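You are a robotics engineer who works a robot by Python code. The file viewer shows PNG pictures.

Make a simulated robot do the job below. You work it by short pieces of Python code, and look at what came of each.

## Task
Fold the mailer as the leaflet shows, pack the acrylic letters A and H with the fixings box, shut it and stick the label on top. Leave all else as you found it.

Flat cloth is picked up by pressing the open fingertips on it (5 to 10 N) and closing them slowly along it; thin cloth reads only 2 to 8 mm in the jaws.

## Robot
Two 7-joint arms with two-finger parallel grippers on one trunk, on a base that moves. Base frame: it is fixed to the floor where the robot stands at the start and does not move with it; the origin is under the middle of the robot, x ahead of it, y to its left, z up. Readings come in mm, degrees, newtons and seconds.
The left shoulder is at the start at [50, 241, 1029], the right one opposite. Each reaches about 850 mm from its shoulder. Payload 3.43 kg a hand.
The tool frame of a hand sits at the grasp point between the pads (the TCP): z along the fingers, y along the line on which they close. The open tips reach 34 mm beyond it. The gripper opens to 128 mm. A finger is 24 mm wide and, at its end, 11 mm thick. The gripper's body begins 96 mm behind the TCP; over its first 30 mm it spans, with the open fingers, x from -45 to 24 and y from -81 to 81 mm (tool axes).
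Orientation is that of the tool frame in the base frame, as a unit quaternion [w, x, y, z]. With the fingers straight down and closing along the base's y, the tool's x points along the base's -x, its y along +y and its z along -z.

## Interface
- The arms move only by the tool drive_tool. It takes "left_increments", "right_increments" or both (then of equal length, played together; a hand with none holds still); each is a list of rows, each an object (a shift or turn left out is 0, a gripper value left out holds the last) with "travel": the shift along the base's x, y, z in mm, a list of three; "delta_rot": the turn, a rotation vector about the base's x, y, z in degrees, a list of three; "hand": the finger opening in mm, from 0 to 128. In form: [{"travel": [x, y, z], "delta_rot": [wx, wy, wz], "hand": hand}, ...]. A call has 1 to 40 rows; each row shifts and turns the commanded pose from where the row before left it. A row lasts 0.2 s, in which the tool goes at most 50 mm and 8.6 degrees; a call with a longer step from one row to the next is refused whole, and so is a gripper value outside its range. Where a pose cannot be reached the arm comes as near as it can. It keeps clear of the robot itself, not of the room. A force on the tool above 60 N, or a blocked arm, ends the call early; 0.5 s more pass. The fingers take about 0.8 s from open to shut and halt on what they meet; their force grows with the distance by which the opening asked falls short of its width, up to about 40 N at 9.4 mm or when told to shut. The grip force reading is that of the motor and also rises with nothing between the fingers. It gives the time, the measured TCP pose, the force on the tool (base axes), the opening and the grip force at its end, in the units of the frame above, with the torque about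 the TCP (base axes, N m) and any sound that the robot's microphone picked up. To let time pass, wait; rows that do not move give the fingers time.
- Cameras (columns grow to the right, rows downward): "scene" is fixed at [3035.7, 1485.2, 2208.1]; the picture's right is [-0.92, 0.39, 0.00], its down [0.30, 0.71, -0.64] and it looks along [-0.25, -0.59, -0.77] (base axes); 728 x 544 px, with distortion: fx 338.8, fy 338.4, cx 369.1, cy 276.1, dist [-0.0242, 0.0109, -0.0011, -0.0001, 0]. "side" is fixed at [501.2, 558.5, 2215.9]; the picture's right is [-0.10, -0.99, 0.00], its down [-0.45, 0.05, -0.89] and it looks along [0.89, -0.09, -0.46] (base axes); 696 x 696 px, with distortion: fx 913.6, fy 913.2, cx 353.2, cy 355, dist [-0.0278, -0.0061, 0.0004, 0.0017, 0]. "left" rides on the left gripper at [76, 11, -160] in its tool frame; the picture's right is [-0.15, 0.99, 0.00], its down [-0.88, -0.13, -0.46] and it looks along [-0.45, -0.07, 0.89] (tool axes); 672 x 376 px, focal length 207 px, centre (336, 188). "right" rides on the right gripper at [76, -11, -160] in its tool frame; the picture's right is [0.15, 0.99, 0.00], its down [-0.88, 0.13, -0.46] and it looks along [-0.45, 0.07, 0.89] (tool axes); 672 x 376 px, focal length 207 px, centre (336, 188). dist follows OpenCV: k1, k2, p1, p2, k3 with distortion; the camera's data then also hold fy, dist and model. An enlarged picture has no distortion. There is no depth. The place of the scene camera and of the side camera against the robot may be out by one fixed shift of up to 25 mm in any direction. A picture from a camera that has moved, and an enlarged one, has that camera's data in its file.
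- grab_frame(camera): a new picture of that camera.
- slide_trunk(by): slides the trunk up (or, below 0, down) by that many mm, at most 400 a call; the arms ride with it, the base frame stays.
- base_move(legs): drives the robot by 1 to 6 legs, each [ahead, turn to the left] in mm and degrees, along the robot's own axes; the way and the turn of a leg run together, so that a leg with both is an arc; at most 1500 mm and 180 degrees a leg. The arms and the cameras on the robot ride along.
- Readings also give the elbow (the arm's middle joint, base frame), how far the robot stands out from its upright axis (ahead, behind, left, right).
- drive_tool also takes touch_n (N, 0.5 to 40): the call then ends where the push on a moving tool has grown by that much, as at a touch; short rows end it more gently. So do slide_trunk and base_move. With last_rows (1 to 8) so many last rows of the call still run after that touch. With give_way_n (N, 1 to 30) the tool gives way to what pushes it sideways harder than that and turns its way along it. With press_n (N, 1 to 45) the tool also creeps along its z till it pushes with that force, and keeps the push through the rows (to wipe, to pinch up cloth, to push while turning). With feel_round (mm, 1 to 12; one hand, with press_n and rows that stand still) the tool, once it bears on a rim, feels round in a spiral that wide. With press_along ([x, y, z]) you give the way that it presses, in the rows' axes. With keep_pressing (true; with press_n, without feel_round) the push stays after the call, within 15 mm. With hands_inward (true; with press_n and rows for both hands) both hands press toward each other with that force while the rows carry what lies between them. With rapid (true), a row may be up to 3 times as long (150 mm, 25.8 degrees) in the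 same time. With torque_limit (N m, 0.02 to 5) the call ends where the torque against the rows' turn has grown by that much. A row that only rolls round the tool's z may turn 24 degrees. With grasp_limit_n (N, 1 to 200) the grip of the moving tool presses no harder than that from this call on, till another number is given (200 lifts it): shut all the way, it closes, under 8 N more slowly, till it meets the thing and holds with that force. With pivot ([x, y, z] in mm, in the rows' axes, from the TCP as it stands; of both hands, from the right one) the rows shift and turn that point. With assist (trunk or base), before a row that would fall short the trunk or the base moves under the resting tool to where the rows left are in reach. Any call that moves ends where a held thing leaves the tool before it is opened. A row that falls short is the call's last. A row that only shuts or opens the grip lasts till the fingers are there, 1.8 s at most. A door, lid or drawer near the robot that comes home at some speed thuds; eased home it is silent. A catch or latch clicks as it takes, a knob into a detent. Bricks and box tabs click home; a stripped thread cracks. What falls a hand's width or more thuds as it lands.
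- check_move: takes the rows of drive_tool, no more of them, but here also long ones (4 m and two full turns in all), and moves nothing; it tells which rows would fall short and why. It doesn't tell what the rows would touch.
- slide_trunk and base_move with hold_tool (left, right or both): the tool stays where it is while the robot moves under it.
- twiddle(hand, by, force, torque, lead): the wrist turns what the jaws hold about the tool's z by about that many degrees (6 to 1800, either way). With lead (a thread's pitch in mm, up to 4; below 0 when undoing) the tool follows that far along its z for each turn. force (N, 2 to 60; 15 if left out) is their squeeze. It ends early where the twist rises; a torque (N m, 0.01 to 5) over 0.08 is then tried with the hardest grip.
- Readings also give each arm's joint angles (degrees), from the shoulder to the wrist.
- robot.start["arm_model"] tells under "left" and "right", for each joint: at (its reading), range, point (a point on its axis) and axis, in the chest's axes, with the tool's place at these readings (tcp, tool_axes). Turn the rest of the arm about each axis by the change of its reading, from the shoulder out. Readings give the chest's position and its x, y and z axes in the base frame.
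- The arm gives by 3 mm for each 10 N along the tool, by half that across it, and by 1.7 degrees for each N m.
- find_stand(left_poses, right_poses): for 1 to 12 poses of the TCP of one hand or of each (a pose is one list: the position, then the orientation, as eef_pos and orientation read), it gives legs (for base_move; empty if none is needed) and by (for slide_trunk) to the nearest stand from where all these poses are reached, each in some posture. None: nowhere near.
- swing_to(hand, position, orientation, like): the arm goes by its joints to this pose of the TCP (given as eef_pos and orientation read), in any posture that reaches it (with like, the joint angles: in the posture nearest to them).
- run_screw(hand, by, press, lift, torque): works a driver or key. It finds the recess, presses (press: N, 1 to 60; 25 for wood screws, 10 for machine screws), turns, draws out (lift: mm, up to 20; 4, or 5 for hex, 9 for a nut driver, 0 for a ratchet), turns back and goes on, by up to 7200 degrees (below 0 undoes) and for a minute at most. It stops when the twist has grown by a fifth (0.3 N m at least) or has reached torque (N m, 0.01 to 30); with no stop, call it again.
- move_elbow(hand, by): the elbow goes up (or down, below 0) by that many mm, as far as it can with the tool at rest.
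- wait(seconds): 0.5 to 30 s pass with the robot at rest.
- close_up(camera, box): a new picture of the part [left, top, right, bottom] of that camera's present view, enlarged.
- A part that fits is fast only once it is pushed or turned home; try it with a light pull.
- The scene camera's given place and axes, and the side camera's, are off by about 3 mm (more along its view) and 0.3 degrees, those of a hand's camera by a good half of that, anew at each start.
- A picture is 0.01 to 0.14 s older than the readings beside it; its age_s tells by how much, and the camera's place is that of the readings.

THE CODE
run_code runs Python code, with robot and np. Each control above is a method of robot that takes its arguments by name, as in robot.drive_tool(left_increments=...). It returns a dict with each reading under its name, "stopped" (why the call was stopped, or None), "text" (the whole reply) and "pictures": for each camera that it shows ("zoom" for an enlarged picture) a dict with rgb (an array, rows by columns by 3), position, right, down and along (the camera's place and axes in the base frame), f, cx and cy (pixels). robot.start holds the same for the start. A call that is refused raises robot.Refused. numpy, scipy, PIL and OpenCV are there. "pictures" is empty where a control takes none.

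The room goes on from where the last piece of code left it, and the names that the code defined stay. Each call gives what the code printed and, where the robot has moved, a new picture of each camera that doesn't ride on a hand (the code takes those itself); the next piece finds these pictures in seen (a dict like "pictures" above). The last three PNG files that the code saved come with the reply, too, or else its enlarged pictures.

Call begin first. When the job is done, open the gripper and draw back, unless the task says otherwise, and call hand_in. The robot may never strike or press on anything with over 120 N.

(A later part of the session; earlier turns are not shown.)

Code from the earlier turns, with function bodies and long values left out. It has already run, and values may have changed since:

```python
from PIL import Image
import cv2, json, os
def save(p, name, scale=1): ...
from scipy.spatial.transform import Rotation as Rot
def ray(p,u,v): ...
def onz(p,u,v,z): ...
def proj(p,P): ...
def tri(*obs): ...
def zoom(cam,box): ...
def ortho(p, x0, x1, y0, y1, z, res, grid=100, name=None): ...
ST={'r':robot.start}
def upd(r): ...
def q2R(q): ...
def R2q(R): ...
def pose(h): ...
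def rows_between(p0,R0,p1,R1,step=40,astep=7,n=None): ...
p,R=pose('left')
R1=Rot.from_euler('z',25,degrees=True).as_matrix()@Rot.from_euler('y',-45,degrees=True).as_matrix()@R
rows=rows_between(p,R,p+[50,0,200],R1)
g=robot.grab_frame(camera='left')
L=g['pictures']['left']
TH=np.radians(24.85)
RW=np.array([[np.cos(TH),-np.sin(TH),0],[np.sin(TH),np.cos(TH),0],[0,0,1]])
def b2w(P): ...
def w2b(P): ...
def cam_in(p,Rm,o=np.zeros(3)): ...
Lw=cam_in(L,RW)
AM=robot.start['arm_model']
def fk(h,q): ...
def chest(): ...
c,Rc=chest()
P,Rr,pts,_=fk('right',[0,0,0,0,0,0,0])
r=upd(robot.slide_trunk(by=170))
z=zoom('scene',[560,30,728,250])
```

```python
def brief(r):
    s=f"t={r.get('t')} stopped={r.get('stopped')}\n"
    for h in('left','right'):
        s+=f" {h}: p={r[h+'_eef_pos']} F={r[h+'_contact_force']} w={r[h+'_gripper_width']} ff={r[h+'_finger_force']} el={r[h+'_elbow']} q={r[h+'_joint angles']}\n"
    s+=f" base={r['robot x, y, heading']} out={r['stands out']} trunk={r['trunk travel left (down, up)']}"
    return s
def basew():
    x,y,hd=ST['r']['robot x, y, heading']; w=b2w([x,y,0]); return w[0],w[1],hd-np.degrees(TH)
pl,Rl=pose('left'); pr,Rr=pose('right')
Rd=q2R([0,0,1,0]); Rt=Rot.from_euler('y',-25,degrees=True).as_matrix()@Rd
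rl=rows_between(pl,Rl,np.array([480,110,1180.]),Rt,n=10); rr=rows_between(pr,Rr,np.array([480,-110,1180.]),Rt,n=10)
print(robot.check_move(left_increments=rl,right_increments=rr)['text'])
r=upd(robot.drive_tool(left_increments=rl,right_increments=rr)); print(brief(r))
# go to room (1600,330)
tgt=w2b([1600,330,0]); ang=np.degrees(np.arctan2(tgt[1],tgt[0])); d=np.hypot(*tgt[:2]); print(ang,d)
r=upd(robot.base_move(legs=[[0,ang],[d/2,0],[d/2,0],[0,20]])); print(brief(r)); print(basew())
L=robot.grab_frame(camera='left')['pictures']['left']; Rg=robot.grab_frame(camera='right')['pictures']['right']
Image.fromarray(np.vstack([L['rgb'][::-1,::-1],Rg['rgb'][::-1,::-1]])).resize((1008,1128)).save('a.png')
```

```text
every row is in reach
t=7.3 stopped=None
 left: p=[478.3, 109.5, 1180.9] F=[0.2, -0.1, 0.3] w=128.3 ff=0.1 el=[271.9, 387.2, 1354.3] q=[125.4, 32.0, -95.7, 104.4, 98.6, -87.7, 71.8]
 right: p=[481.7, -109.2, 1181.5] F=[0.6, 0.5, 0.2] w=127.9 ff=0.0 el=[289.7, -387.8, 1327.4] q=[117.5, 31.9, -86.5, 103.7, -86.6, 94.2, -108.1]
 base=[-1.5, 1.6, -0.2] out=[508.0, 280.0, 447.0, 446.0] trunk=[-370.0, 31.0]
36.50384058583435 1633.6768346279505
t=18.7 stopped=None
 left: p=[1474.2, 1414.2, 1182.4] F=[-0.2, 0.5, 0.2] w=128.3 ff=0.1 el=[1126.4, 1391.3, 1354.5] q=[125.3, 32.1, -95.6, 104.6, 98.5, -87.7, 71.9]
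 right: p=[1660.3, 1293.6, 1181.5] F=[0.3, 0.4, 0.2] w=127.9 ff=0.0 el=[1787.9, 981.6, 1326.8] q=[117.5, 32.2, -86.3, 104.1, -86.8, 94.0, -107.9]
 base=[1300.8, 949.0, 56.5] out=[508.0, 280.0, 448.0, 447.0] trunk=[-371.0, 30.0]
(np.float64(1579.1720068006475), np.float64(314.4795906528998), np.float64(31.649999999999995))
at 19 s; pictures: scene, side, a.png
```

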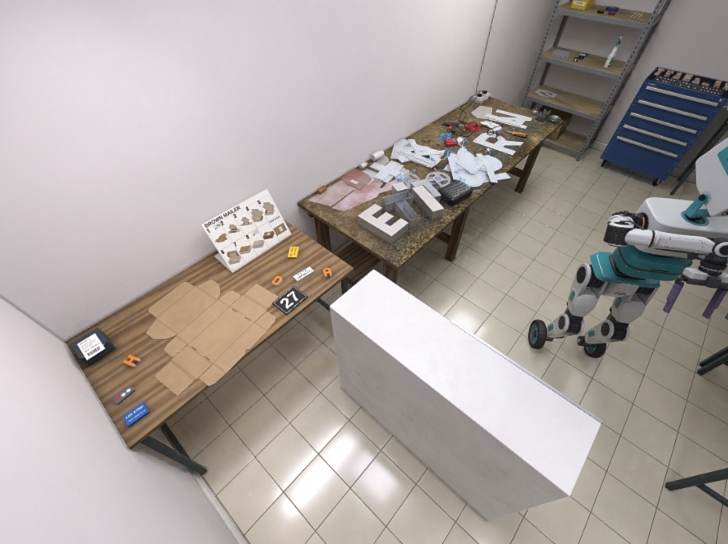

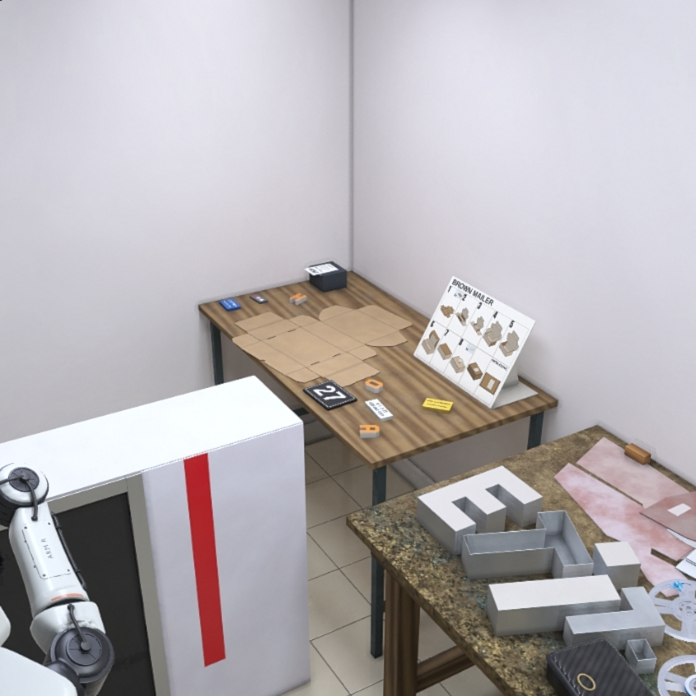

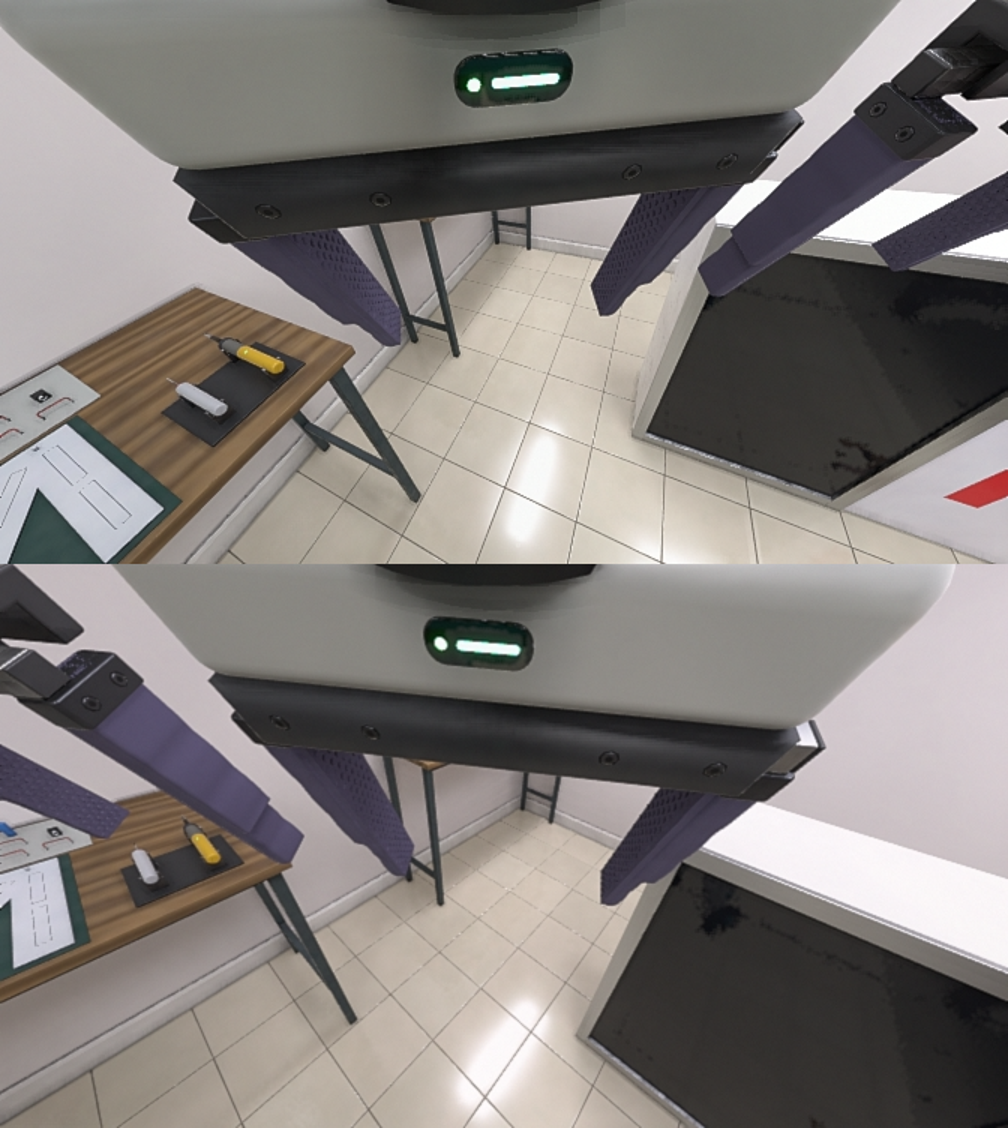

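```python
def wrap(a): return (a+180)%360-180
def goto_w(u,v,hd=None,back=False):
    bu,bv,bh=basew(); ang=np.degrees(np.arctan2(v-bv,u-bu)); d=np.hypot(u-bu,v-bv)
    if back: ang+=180; d=-d
    legs=[[0,float(wrap(ang-bh))],[float(d),0]]
    if hd is not None: legs.append([0,float(wrap(hd-ang))])
    r=upd(robot.base_move(legs=legs)); print(legs,r['stopped'],np.round(basew(),1)); return r
def both(name='a.png'):
    L=robot.grab_frame(camera='left')['pictures']['left']; Rg=robot.grab_frame(camera='right')['pictures']['right']
    Image.fromarray(np.vstack([L['rgb'][::-1,::-1],Rg['rgb'][::-1,::-1]])).resize((1008,1128)).save(name); return L,Rg
Lw=cam_in(L,RW);Rw=cam_in(Rg,RW)
f=lambda x,y:(671-x/1.5,375-(y%564)/1.5)
print(tri((Lw,*f(354,350)),(Rw,*f(285,868))), onz(Lw,*f(457,356),0), onz(Lw,*f(530,250),0),onz(Lw,*f(634,435),0))
r=goto_w(2460,860,5)
L,Rg=both()
```

```text
(array([2047.7, 1072.2,  804.6]), [3.8, 3.8]) [2621.1 1309.6    0. ] [3696.9 1300.9    0. ] [2542.5  432.8    0. ]
[[0, 0.12104414985236644], [1036.0745487742793, 0], [0, -26.771044149852344]] None [2462.7  855.5    4.6]
at 26 s; pictures: scene, side, a.png
```

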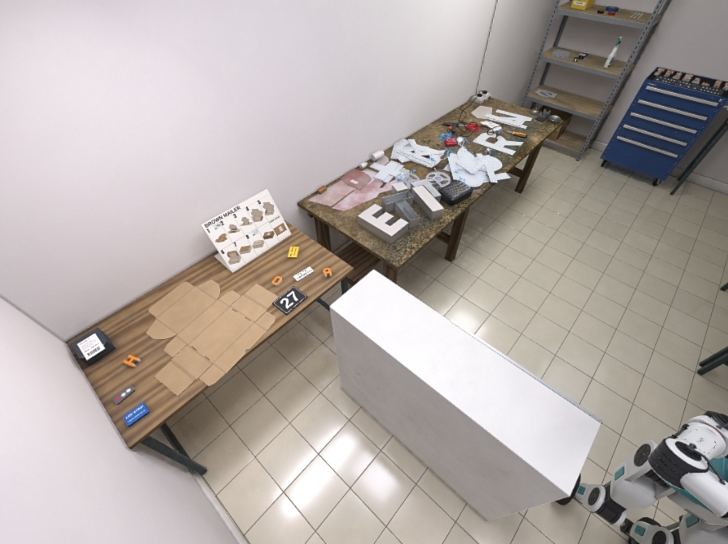

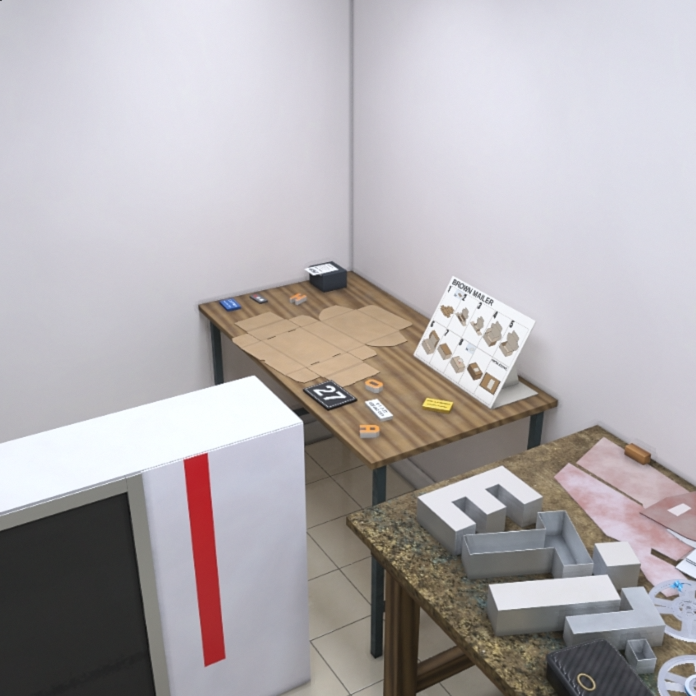

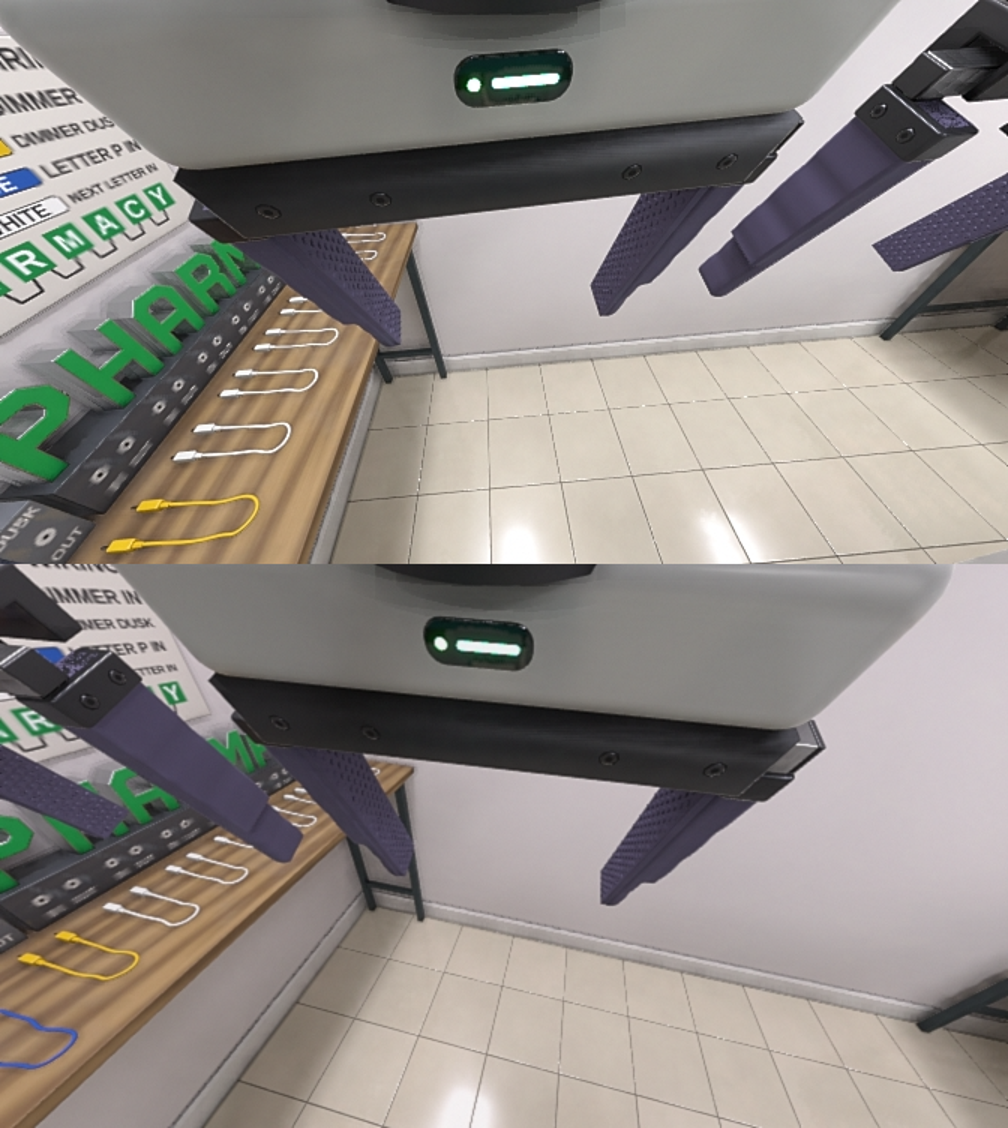

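```python
Z0={}
Z0['sc_blank']=zoom('scene',[135,270,295,400]); Z0['sc_left']=zoom('scene',[60,315,180,440]); Z0['sc_right']=zoom('scene',[255,230,355,320])
Z0['sd_blank']=zoom('side',[225,270,425,420]); Z0['sd_far']=zoom('side',[200,240,360,340]); Z0['sd_near']=zoom('side',[295,360,465,460]);Z0['sd_lab']=zoom('side',[285,245,365,315])
save(Z0['sc_blank'],'a.png',1.5); save(Z0['sd_lab'],'b.png'); save(Z0['sd_near'],'c.png')
r=goto_w(2900,860)
r=goto_w(3215,500,-88)
```

```text
[[0, -4.055310759958331], [437.30014700882543, 0]] None [2903.3  858.    -0.1]
[[0, -48.89814115991581], [474.67363670704816, 0], [0, -39.05185884008418]] None [3214.3  502.6  -87.2]
at 36 s; pictures: scene, side, a.png, b.png, c.png
```

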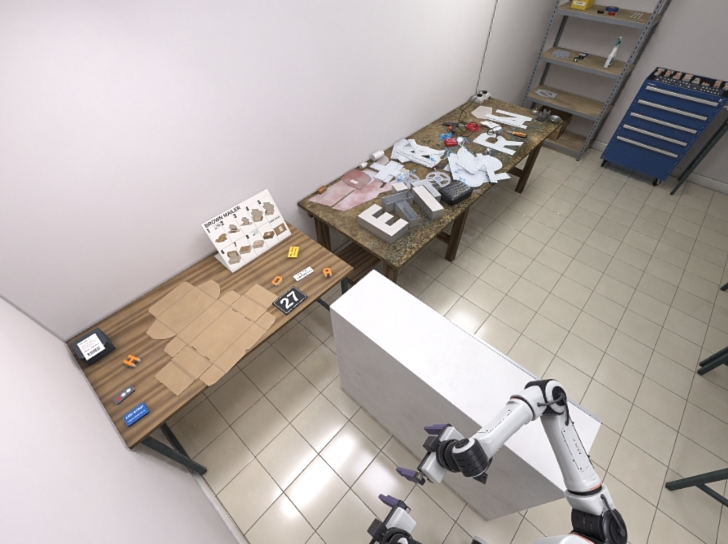

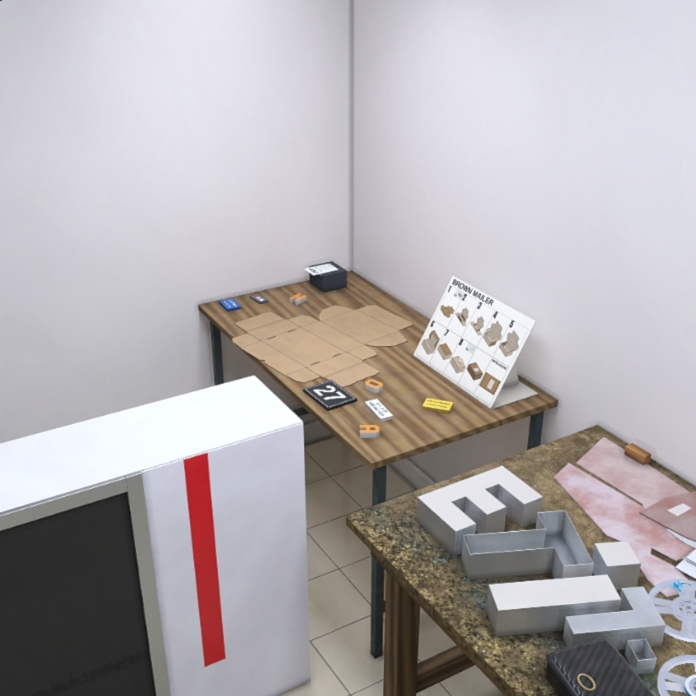

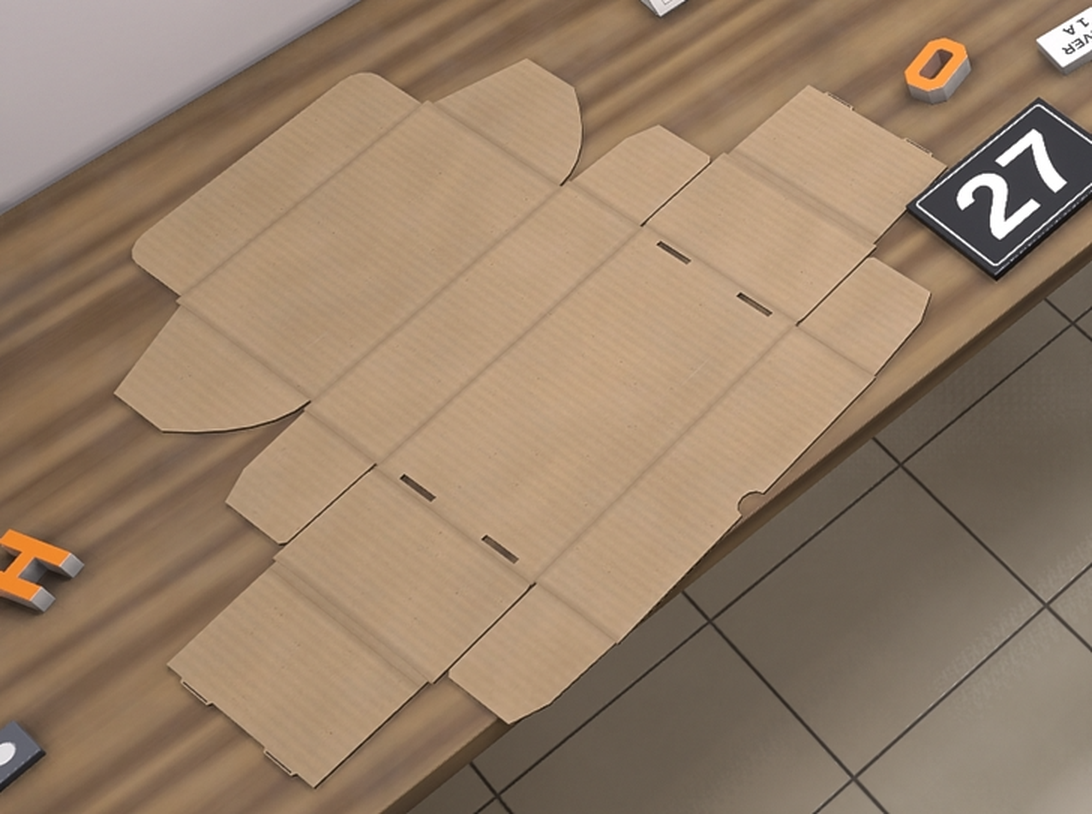

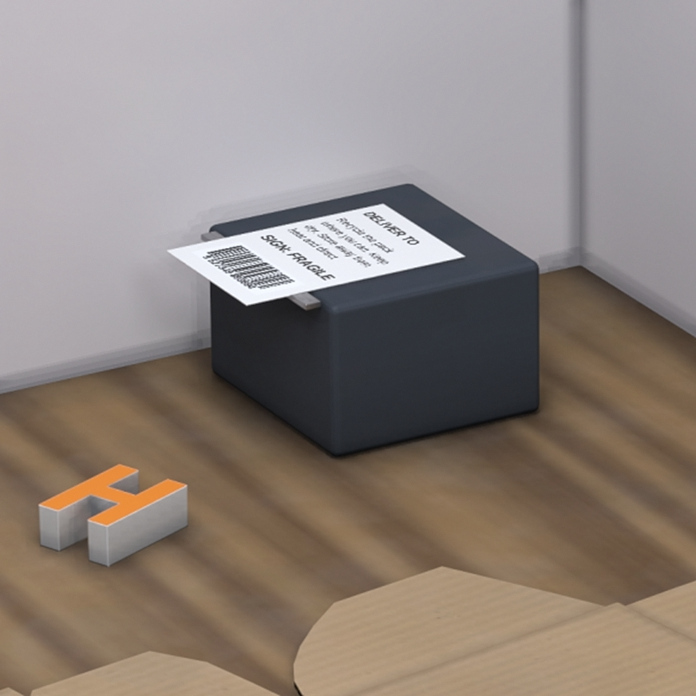

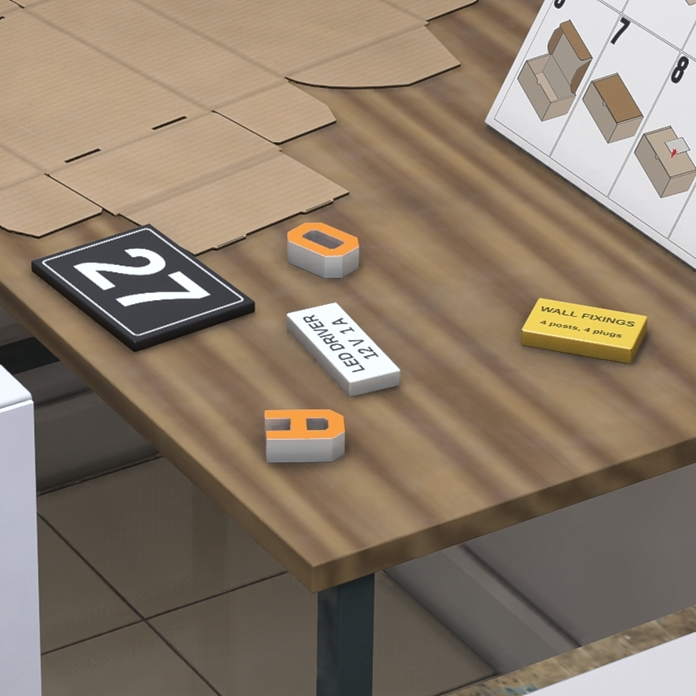

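```python
r=goto_w(3262,-400,-90)
print(brief(r))
# table frame: X away from the front edge, Y to the left
HT=TH-np.pi/2
RT=np.array([[np.cos(HT),-np.sin(HT),0],[np.sin(HT),np.cos(HT),0],[0,0,1]]); OT=w2b([3240,-838,0])
def b2t(P): return (np.array(P,float)-OT)@RT
def t2b(P): return np.array(P,float)@RT.T+OT
def tcam(p): return cam_in(p,RT,OT)
def tpose(h):
    p,R=pose(h); return b2t(p),RT.T@R
def tforce(h,r=None): return np.array((r or ST['r'])[h+'_contact_force'])@RT
def orthoT(p,X0,X1,Y0,Y1,z,res,grid=50,name=None,tr=None):
    # picture: X up, Y to the left
    p=tcam(p) if tr is None else tr(p)
    xs=np.arange(X1,X0,-res); ys=np.arange(Y1,Y0,-res)
    Y,X=np.meshgrid(ys,xs); P=np.stack([X.ravel(),Y.ravel(),np.full(X.size,z)],1)
    uv=proj(p,P).astype(np.float32).reshape(X.shape+(2,))
    im=np.ascontiguousarray(cv2.remap(np.asarray(p['rgb']).astype(np.uint8),uv[...,0],uv[...,1],cv2.INTER_CUBIC))
    if grid:
        ov=im.copy()
        for y in np.arange(np.ceil(Y0/grid)*grid,Y1,grid):
            c=int(round((Y1-y)/res)); cv2.line(ov,(c,0),(c,im.shape[0]),(0,255,255),1)
            for q in(im,ov): cv2.putText(q,str(int(y)),(c+2,12),0,0.4,(255,0,0),1)
        for x in np.arange(np.ceil(X0/grid)*grid,X1,grid):
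            c=int(round((X1-x)/res)); cv2.line(ov,(0,c),(im.shape[1],c),(0,255,255),1)
            for q in(im,ov): cv2.putText(q,str(int(x)),(2,c-2),0,0.4,(255,0,0),1)
        im=cv2.addWeighted(im,0.75,ov,0.25,0)
    if name: Image.fromarray(im).save(name)
    return im
L,Rg=both()
orthoT(Z0['sc_blank'],-50,650,-380,380,775,0.6,50,'b.png')
print(tpose('left'),tpose('right'))
```

```text
[[0, 0.2724936845926891], [903.8880564932944, 0], [0, -3.022493684592689]] None [3256.1 -393.6  -90.8]
t=42.0 stopped=None
 left: p=[3414.3, 618.1, 1181.4] F=[0.8, 0.7, 1.0] w=128.3 ff=0.0 el=[3584.6, 920.5, 1355.4] q=[125.2, 32.2, -95.4, 104.6, 98.4, -87.9, 71.8]
 right: p=[3214.0, 524.5, 1180.1] F=[0.1, 0.0, -0.2] w=127.9 ff=0.1 el=[2880.9, 585.3, 1328.4] q=[117.4, 32.2, -86.2, 104.3, -86.9, 94.0, -107.8]
 base=[3120.0, 1011.2, -65.9] out=[507.0, 280.0, 449.0, 447.0] trunk=[-371.0, 30.0]
(array([  36. ,  117.9, 1181.4]), array([[-0.9,  0. ,  0.4],
       [ 0. ,  1. , -0. ],
       [-0.4,  0. , -0.9]])) (array([  36.7, -103.2, 1180.1]), array([[-0.9,  0. ,  0.4],
       [ 0. ,  1. ,  0. ],
       [-0.4,  0. , -0.9]]))
at 42 s; pictures: scene, side, a.png, b.png
```

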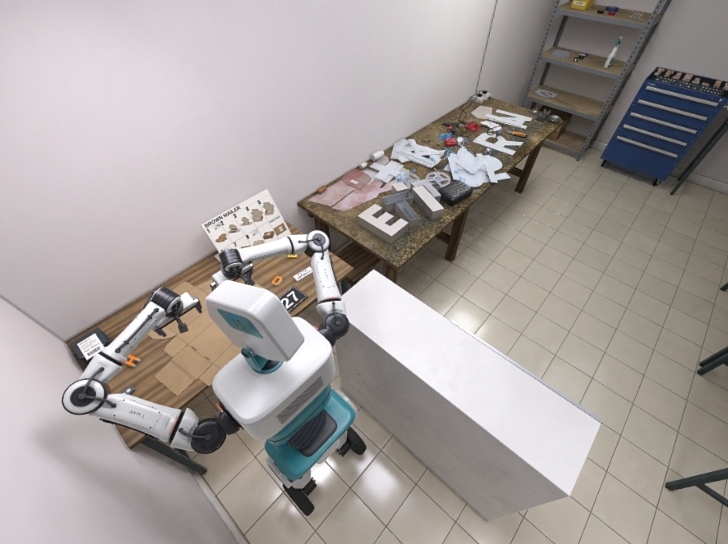

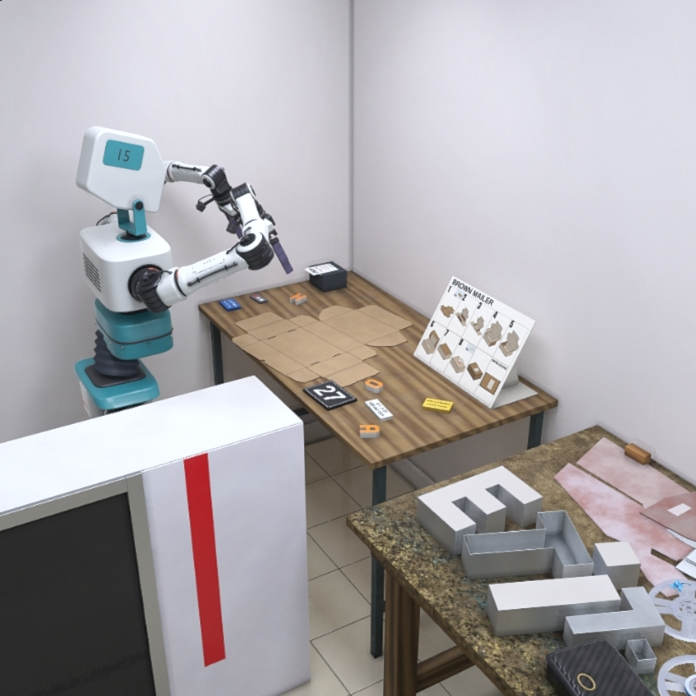

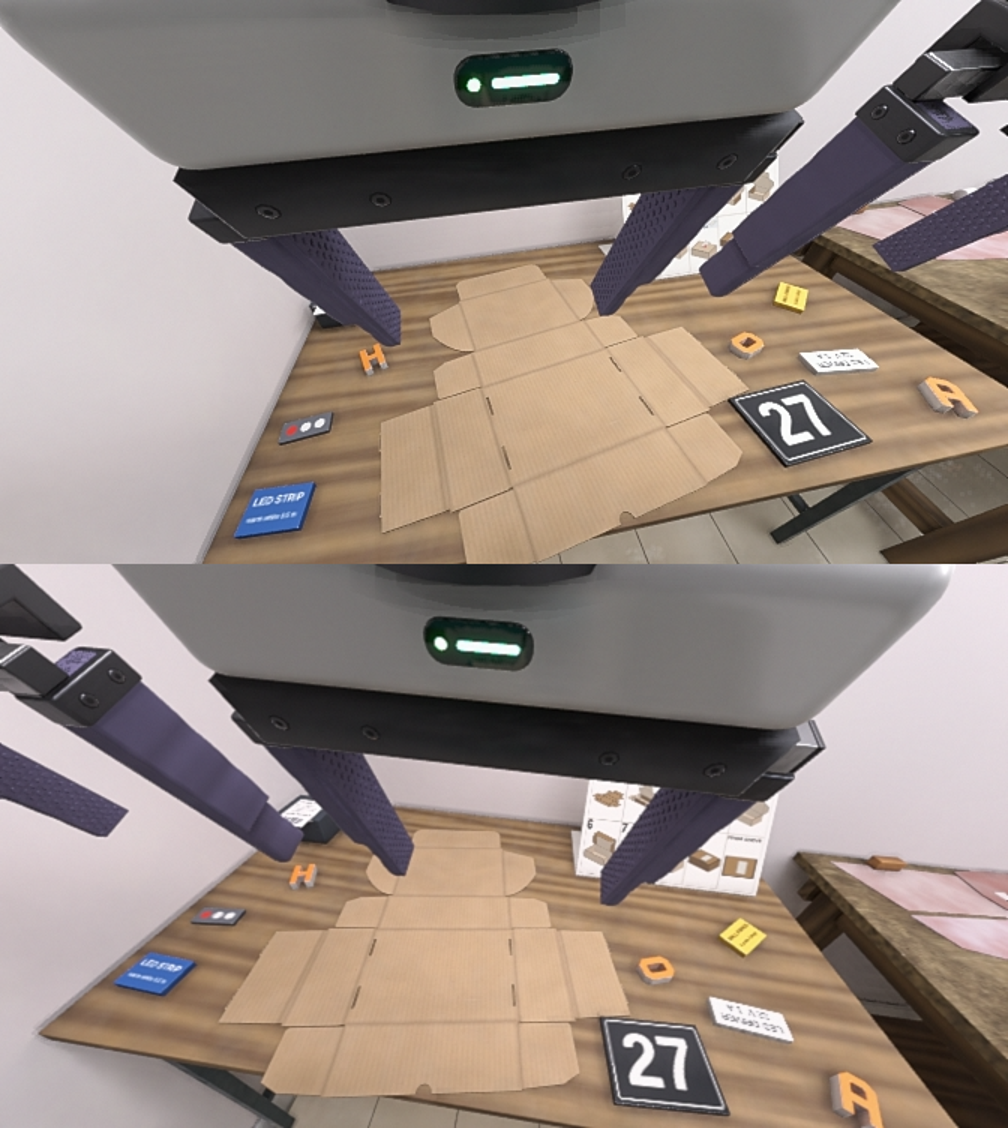

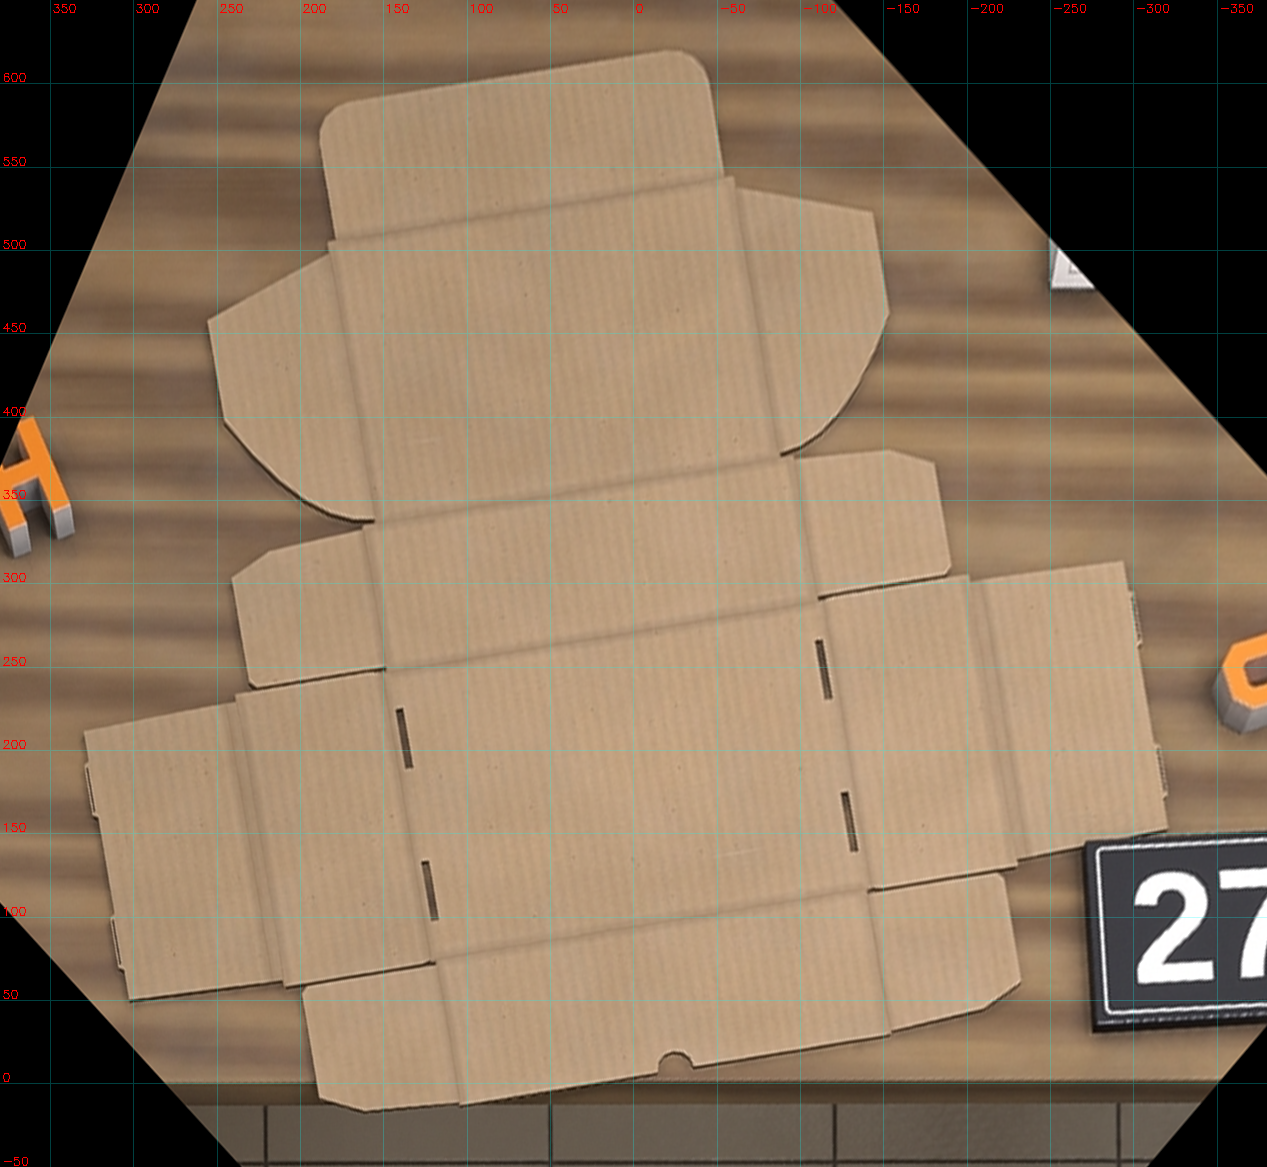

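```python
np.set_printoptions(precision=2,suppress=True)
def baset():
    x,y,hd=ST['r']['robot x, y, heading']; w=b2t([x,y,0]); return np.array([w[0],w[1],wrap(hd-np.degrees(HT))])
def goto_t(X,Y,hd=None,back=False):
    w=b2w(t2b([X,Y,0])); r=goto_w(w[0],w[1],None if hd is None else hd-90,back); print('T:',baset()); return r
def Rx(a): return Rot.from_euler('x',a,degrees=True).as_matrix()
def Ry(a): return Rot.from_euler('y',a,degrees=True).as_matrix()
def Rz(a): return Rot.from_euler('z',a,degrees=True).as_matrix()
RD=np.diag([-1.,1,-1])
def info(r=None):
    r=r or ST['r']; s=f"t={r.get('t')} stop={r.get('stopped')}"
    for k in r:
        if 'sound' in k or 'hear' in k: s+=f" {k}={r[k]}"
    for h in('left','right'):
        p,R=tpose(h); s+=f"\n {h}: tcp={p.round(1)} z={R[:,2].round(2)} y={R[:,1].round(2)} F={tforce(h).round(1)} w={r[h+'_gripper_width']} ff={r[h+'_finger_force']} el={b2t(r[h+'_elbow']).round()} q={np.round(r[h+'_joint angles']).astype(int).tolist()}"
    print(s)
def mkrows(h,wps,step=30,astep=6,start=None):
    p,R=start if start is not None else tpose(h); segs=[]
    for w in wps:
        p1=p if w[0] is None else np.array(w[0],float); R1=R if w[1] is None else w[1]
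        rs=rows_between(RT@p,RT@R,RT@p1,RT@R1,step,astep)
        if len(w)>2 and w[2] is not None: rs[0]['hand']=float(w[2])
        segs+=rs; p,R=p1,R1
    return segs
def move(left=None,right=None,step=30,astep=6,check=True,quiet=False,**kw):
    a={}
    if left is not None: a['left_increments']=mkrows('left',left,step,astep)
    if right is not None: a['right_increments']=mkrows('right',right,step,astep)
    n=max(len(v) for v in a.values())
    for v in a.values(): v+=[{'travel':[0,0,0]} for i in range(n-len(v))]
    for i in range(0,n,40):
        b={k:v[i:i+40] for k,v in a.items()}
        if check:
            t=robot.check_move(**b)['text']
            if not t.startswith('every row is in reach'): print('CHECK:',t); raise RuntimeError('not in reach')
        r=upd(robot.drive_tool(**b,**kw))
        if r['stopped']: break
    if not quiet or r['stopped']: info(r)
    return r
goto_t(-285,-25,2)
move(left=[([130,150,1060],RD)],right=[([130,-150,1060],RD)])
L,Rg=both()
```

```text
[[0, -13.698302301198964], [164.61885308816775, 0], [0, 16.448302301198993]] None [3211.  -552.8  -87.4]
T: [-285.22  -29.      2.55]
t=46.9 stop=None
 left: tcp=[ 128.3  149.8 1061.5] z=[ 0. -0. -1.] y=[ 0.  1. -0.] F=[ 0.4 -0.4 -0.6] w=128.3 ff=0.1 el=[ -23.  409. 1290.] q=[113, 40, -100, 108, 108, -90, 64]
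 right: tcp=[ 128.  -149.3 1059. ] z=[-0. -0. -1.] y=[ 0.  1. -0.] F=[-0.4 -0.1  0.3] w=127.9 ff=0.1 el=[  31. -432. 1267.] q=[105, 38, -90, 110, -76, 95, -106]
at 47 s; pictures: scene, side, a.png
```

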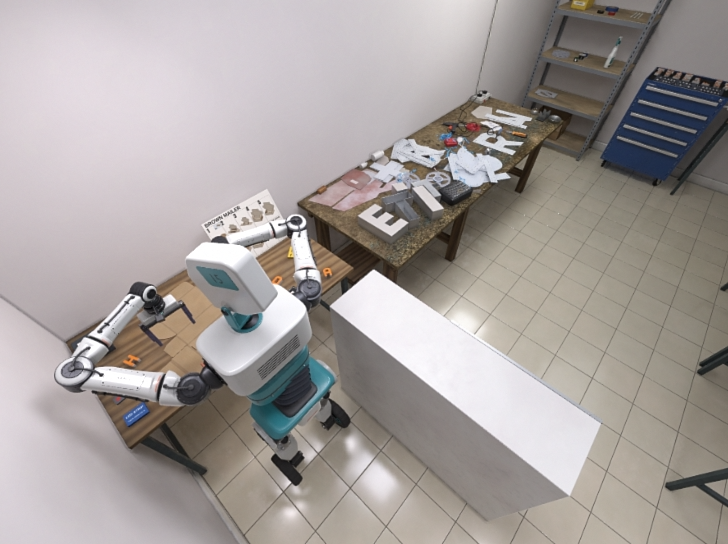

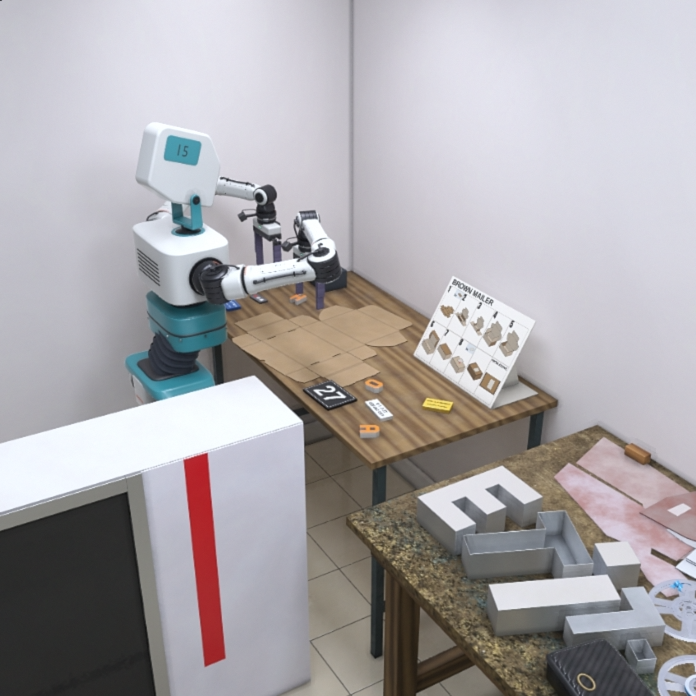

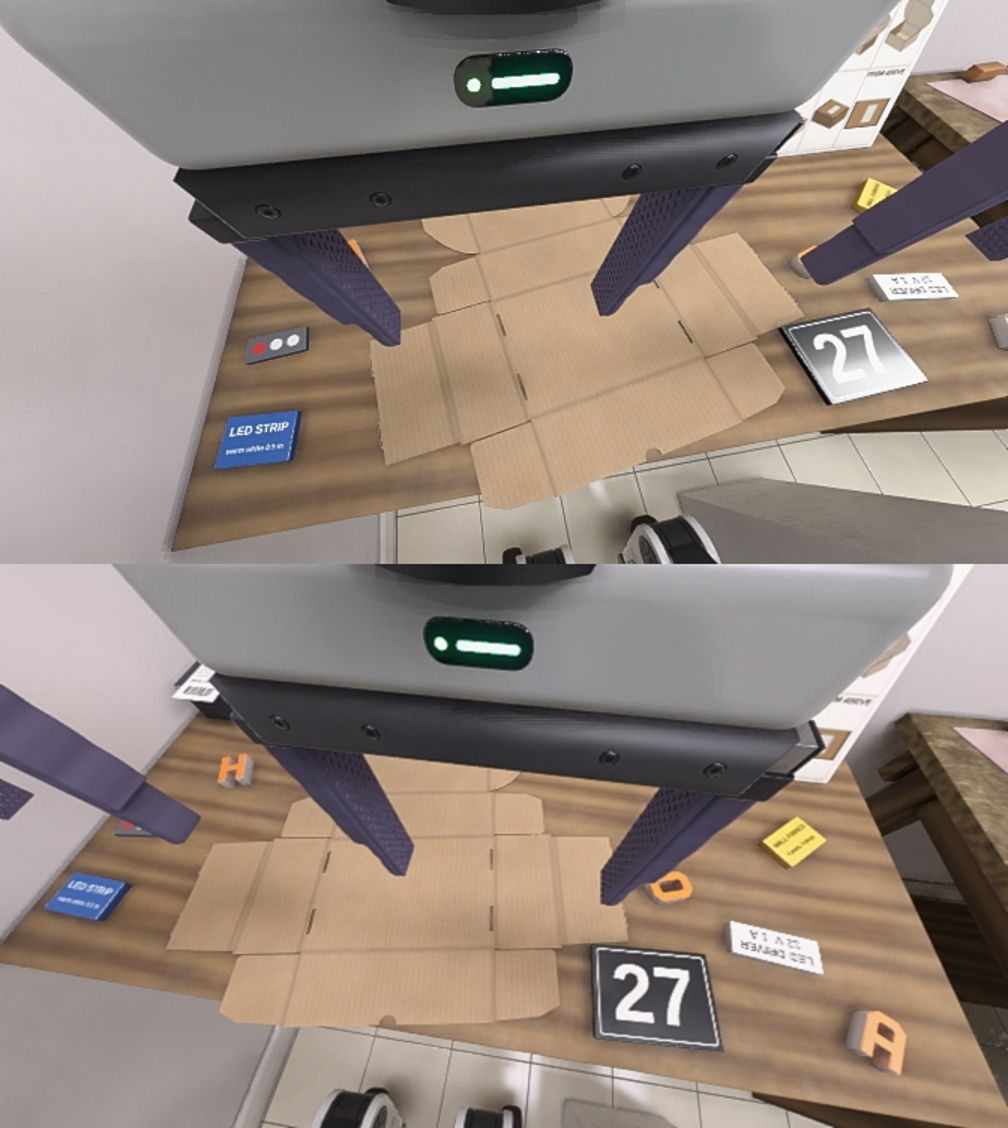

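```python
zl=zoom('left',[130,20,450,260]); zr=zoom('right',[230,50,580,250])
a=orthoT(zl,-50,400,-350,350,775,0.6,50,'a.png'); b=orthoT(zr,-50,400,-350,350,775,0.6,50,'b.png')
z=zoom('right',[520,150,672,290]); Image.fromarray(z['rgb'][::-1,::-1]).save('c.png')
print(zl['rgb'].shape,zl['f'])
```

```text
(376, 672, 3) 324.8
at 47 s; pictures: a.png, b.png, c.png
```

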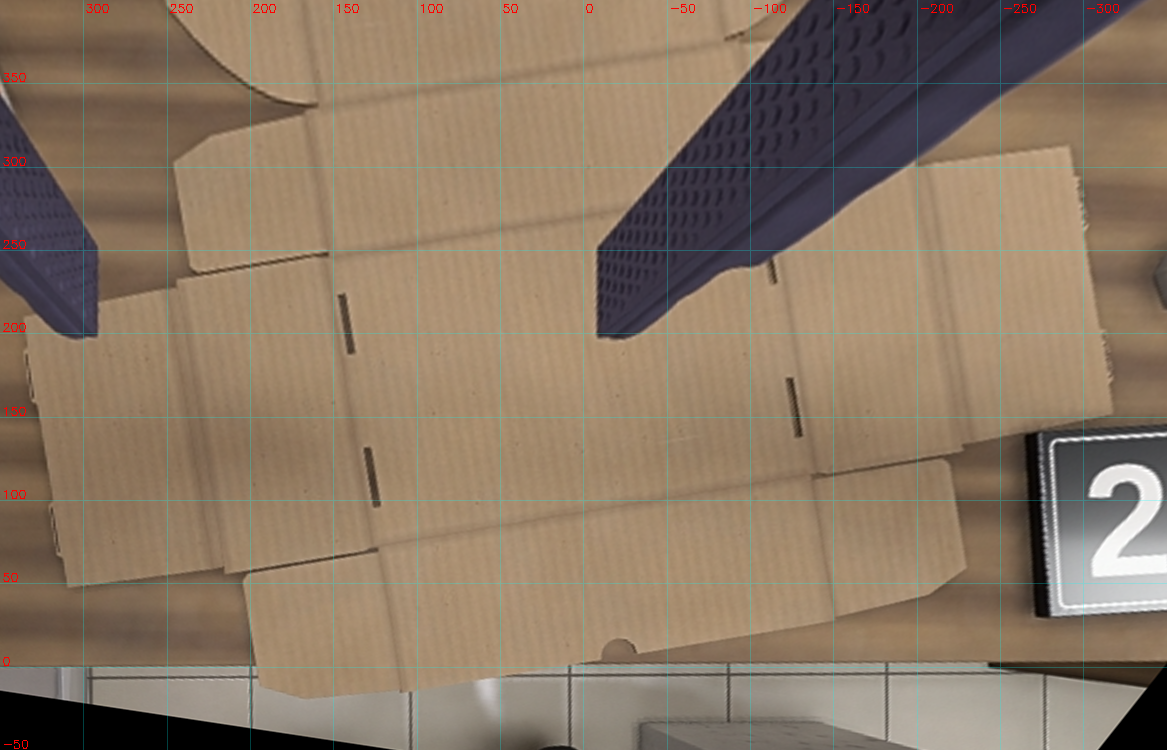

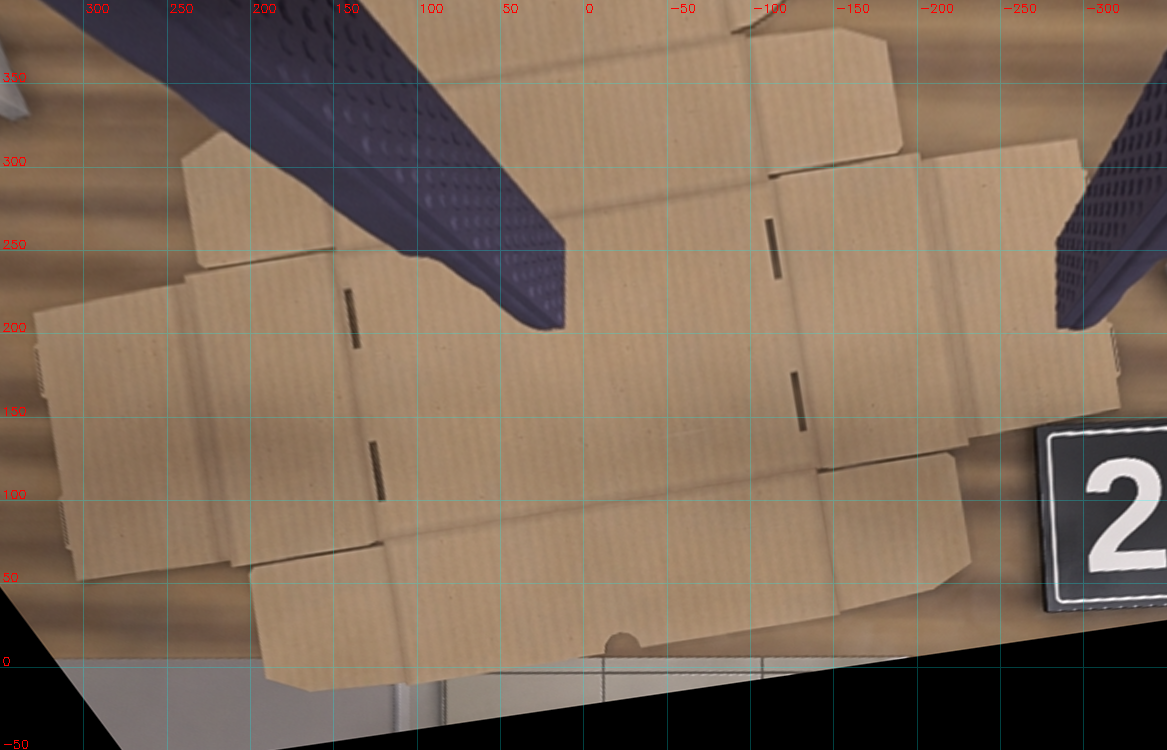

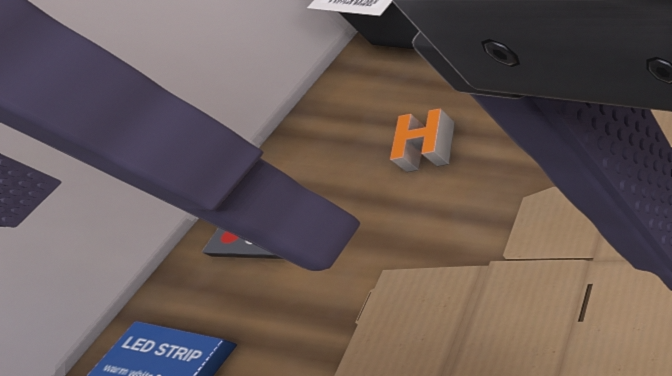

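```python
r=upd(robot.slide_trunk(by=-60))
move(left=[([150,70,850],RD,0)],right=[([14,-185,850],RD,0)])
def touch(h,d,n=2,step=2,**kw):
    d=np.array(d,float); k=int(np.ceil(np.linalg.norm(d)/step)); k=min(k,40)
    rows=[{'travel':[float(x) for x in RT@d/k]} for i in range(k)]
    r=upd(robot.drive_tool(**{h+'_increments':rows},touch_n=n,**kw)); info(r); return r
z=zoom('side',[230,220,400,390]); save(z,'a.png')
move(left=[([150,70,822],RD,0)],right=[([14,-185,822],RD,0)],quiet=True)
r=touch('left',[0,0,-20],2,1); print(r['text'])
r=touch('right',[0,0,-20],2,1)
r=upd(robot.wait(seconds=1)); info()
```

```text
t=50.1 stop=None
 left: tcp=[150.9  69.3 847.2] z=[-0.  0. -1.] y=[-0.  1.  0.] F=[-0.3 -0.4 -1.1] w=0.1 ff=27.7 el=[  42.  337. 1167.] q=[96, 24, -108, 99, 93, -73, 72]
 right: tcp=[  12.1 -182.6  846.2] z=[-0.  0. -1.] y=[0. 1. 0.] F=[-1.   0.5  0.3] w=0.1 ff=19.6 el=[   1. -478. 1135.] q=[88, 50, -103, 137, -102, 81, -89]
t=53.1 stop=stopped in row 9 (left hand): the force on the tool changed by as much as was asked; the commanded pose now lies on the row's line, as far along as the tool got
 left: tcp=[148.5  71.5 816.3] z=[-0.  0. -1.] y=[-0.  1.  0.] F=[0.9 0.5 1.2] w=0.1 ff=27.4 el=[  44.  334. 1149.] q=[92, 24, -110, 98, 90, -71, 72]
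 right: tcp=[  13.4 -185.7  823.6] z=[ 0.  0. -1.] y=[0. 1. 0.] F=[-0.  -0.8  0.2] w=0.1 ff=20.2 el=[  -2. -476. 1125.] q=[85, 49, -106, 136, -107, 79, -89]
t: 53.1
left_eef_pos: [3419.4, 496.5, 816.3]
left_orientation: [-0.001, 0.538, 0.843, 0.001]
left_contact_force: [0.8, -0.6, 1.2]
left_torque: [0.01, 0.02, 0.0]
left_gripper_width: 0.1
left_finger_force: 27.4
left_joint angles: [92.3, 23.5, -109.9, 97.9, 89.6, -71.0, 71.8]
left_elbow: [3614.0, 701.9, 1149.1]
right_eef_pos: [3129.3, 511.0, 823.6]
right_orientation: [0.002, 0.539, 0.842, -0.001]
right_contact_force: [-0.7, -0.3, 0.2]
right_torque: [0.03, -0.02, -0.02]
right_gripper_width: 0.1
right_finger_force: 20.2
right_joint angles: [85.1, 49.1, -105.5, 136.0, -106.6, 79.3, -88.6]
right_elbow: [2859.5, 402.7, 1125.1]
left joints allow a turn about the tool's z of: [240.0, -100.0]
trunk travel left (down, up): [-318.0, 83.0]
robot x, y, heading: [3146.1, 847.8, -62.6]
stands out: [484.0, 280.0, 413.0, 528.0]
chest position: [3147.4, 848.7, 1146.7]
chest axes: [[0.4574, -0.8893, 0.0], [0.8893, 0.4574, 0.0], [0.0, 0.0, 1.0]]
stopped in row 9 (left hand): the force on the tool changed by as much as was asked; the commanded pose now lies on the row's line, as far along as the tool got
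t=56.3 stop=stopped in row 13 (right hand): the force on the tool changed by as much as was asked; the commanded pose now lies on the row's line, as far along as the tool got
 left: tcp=[148.5  71.5 816.3] z=[-0.  0. -1.] y=[-0.  1.  0.] F=[-0.3 -0.3  0. ] w=0.1 ff=26.9 el=[  44.  334. 1149.] q=[92, 24, -110, 98, 90, -71, 72]
 right: tcp=[  13.7 -184.7  813.7] z=[ 0.  0. -1.] y=[0. 1. 0.] F=[-0.1  0.4  0.6] w=0.1 ff=19.7 el=[  -1. -476. 1120.] q=[84, 49, -106, 135, -108, 78, -89]
t=57.3 stop=None
 left: tcp=[148.5  71.4 816.3] z=[-0.  0. -1.] y=[-0.  1.  0.] F=[-0.2 -0.   0.3] w=0.1 ff=27.9 el=[  44.  334. 1149.] q=[92, 24, -110, 98, 90, -71, 72]
 right: tcp=[  13.8 -184.8  813.7] z=[ 0.  0. -1.] y=[0. 1. 0.] F=[0.1 0.3 0.1] w=0.1 ff=19.9 el=[  -1. -476. 1120.] q=[84, 49, -106, 135, -108, 78, -89]
at 57 s; pictures: scene, side, a.png
```

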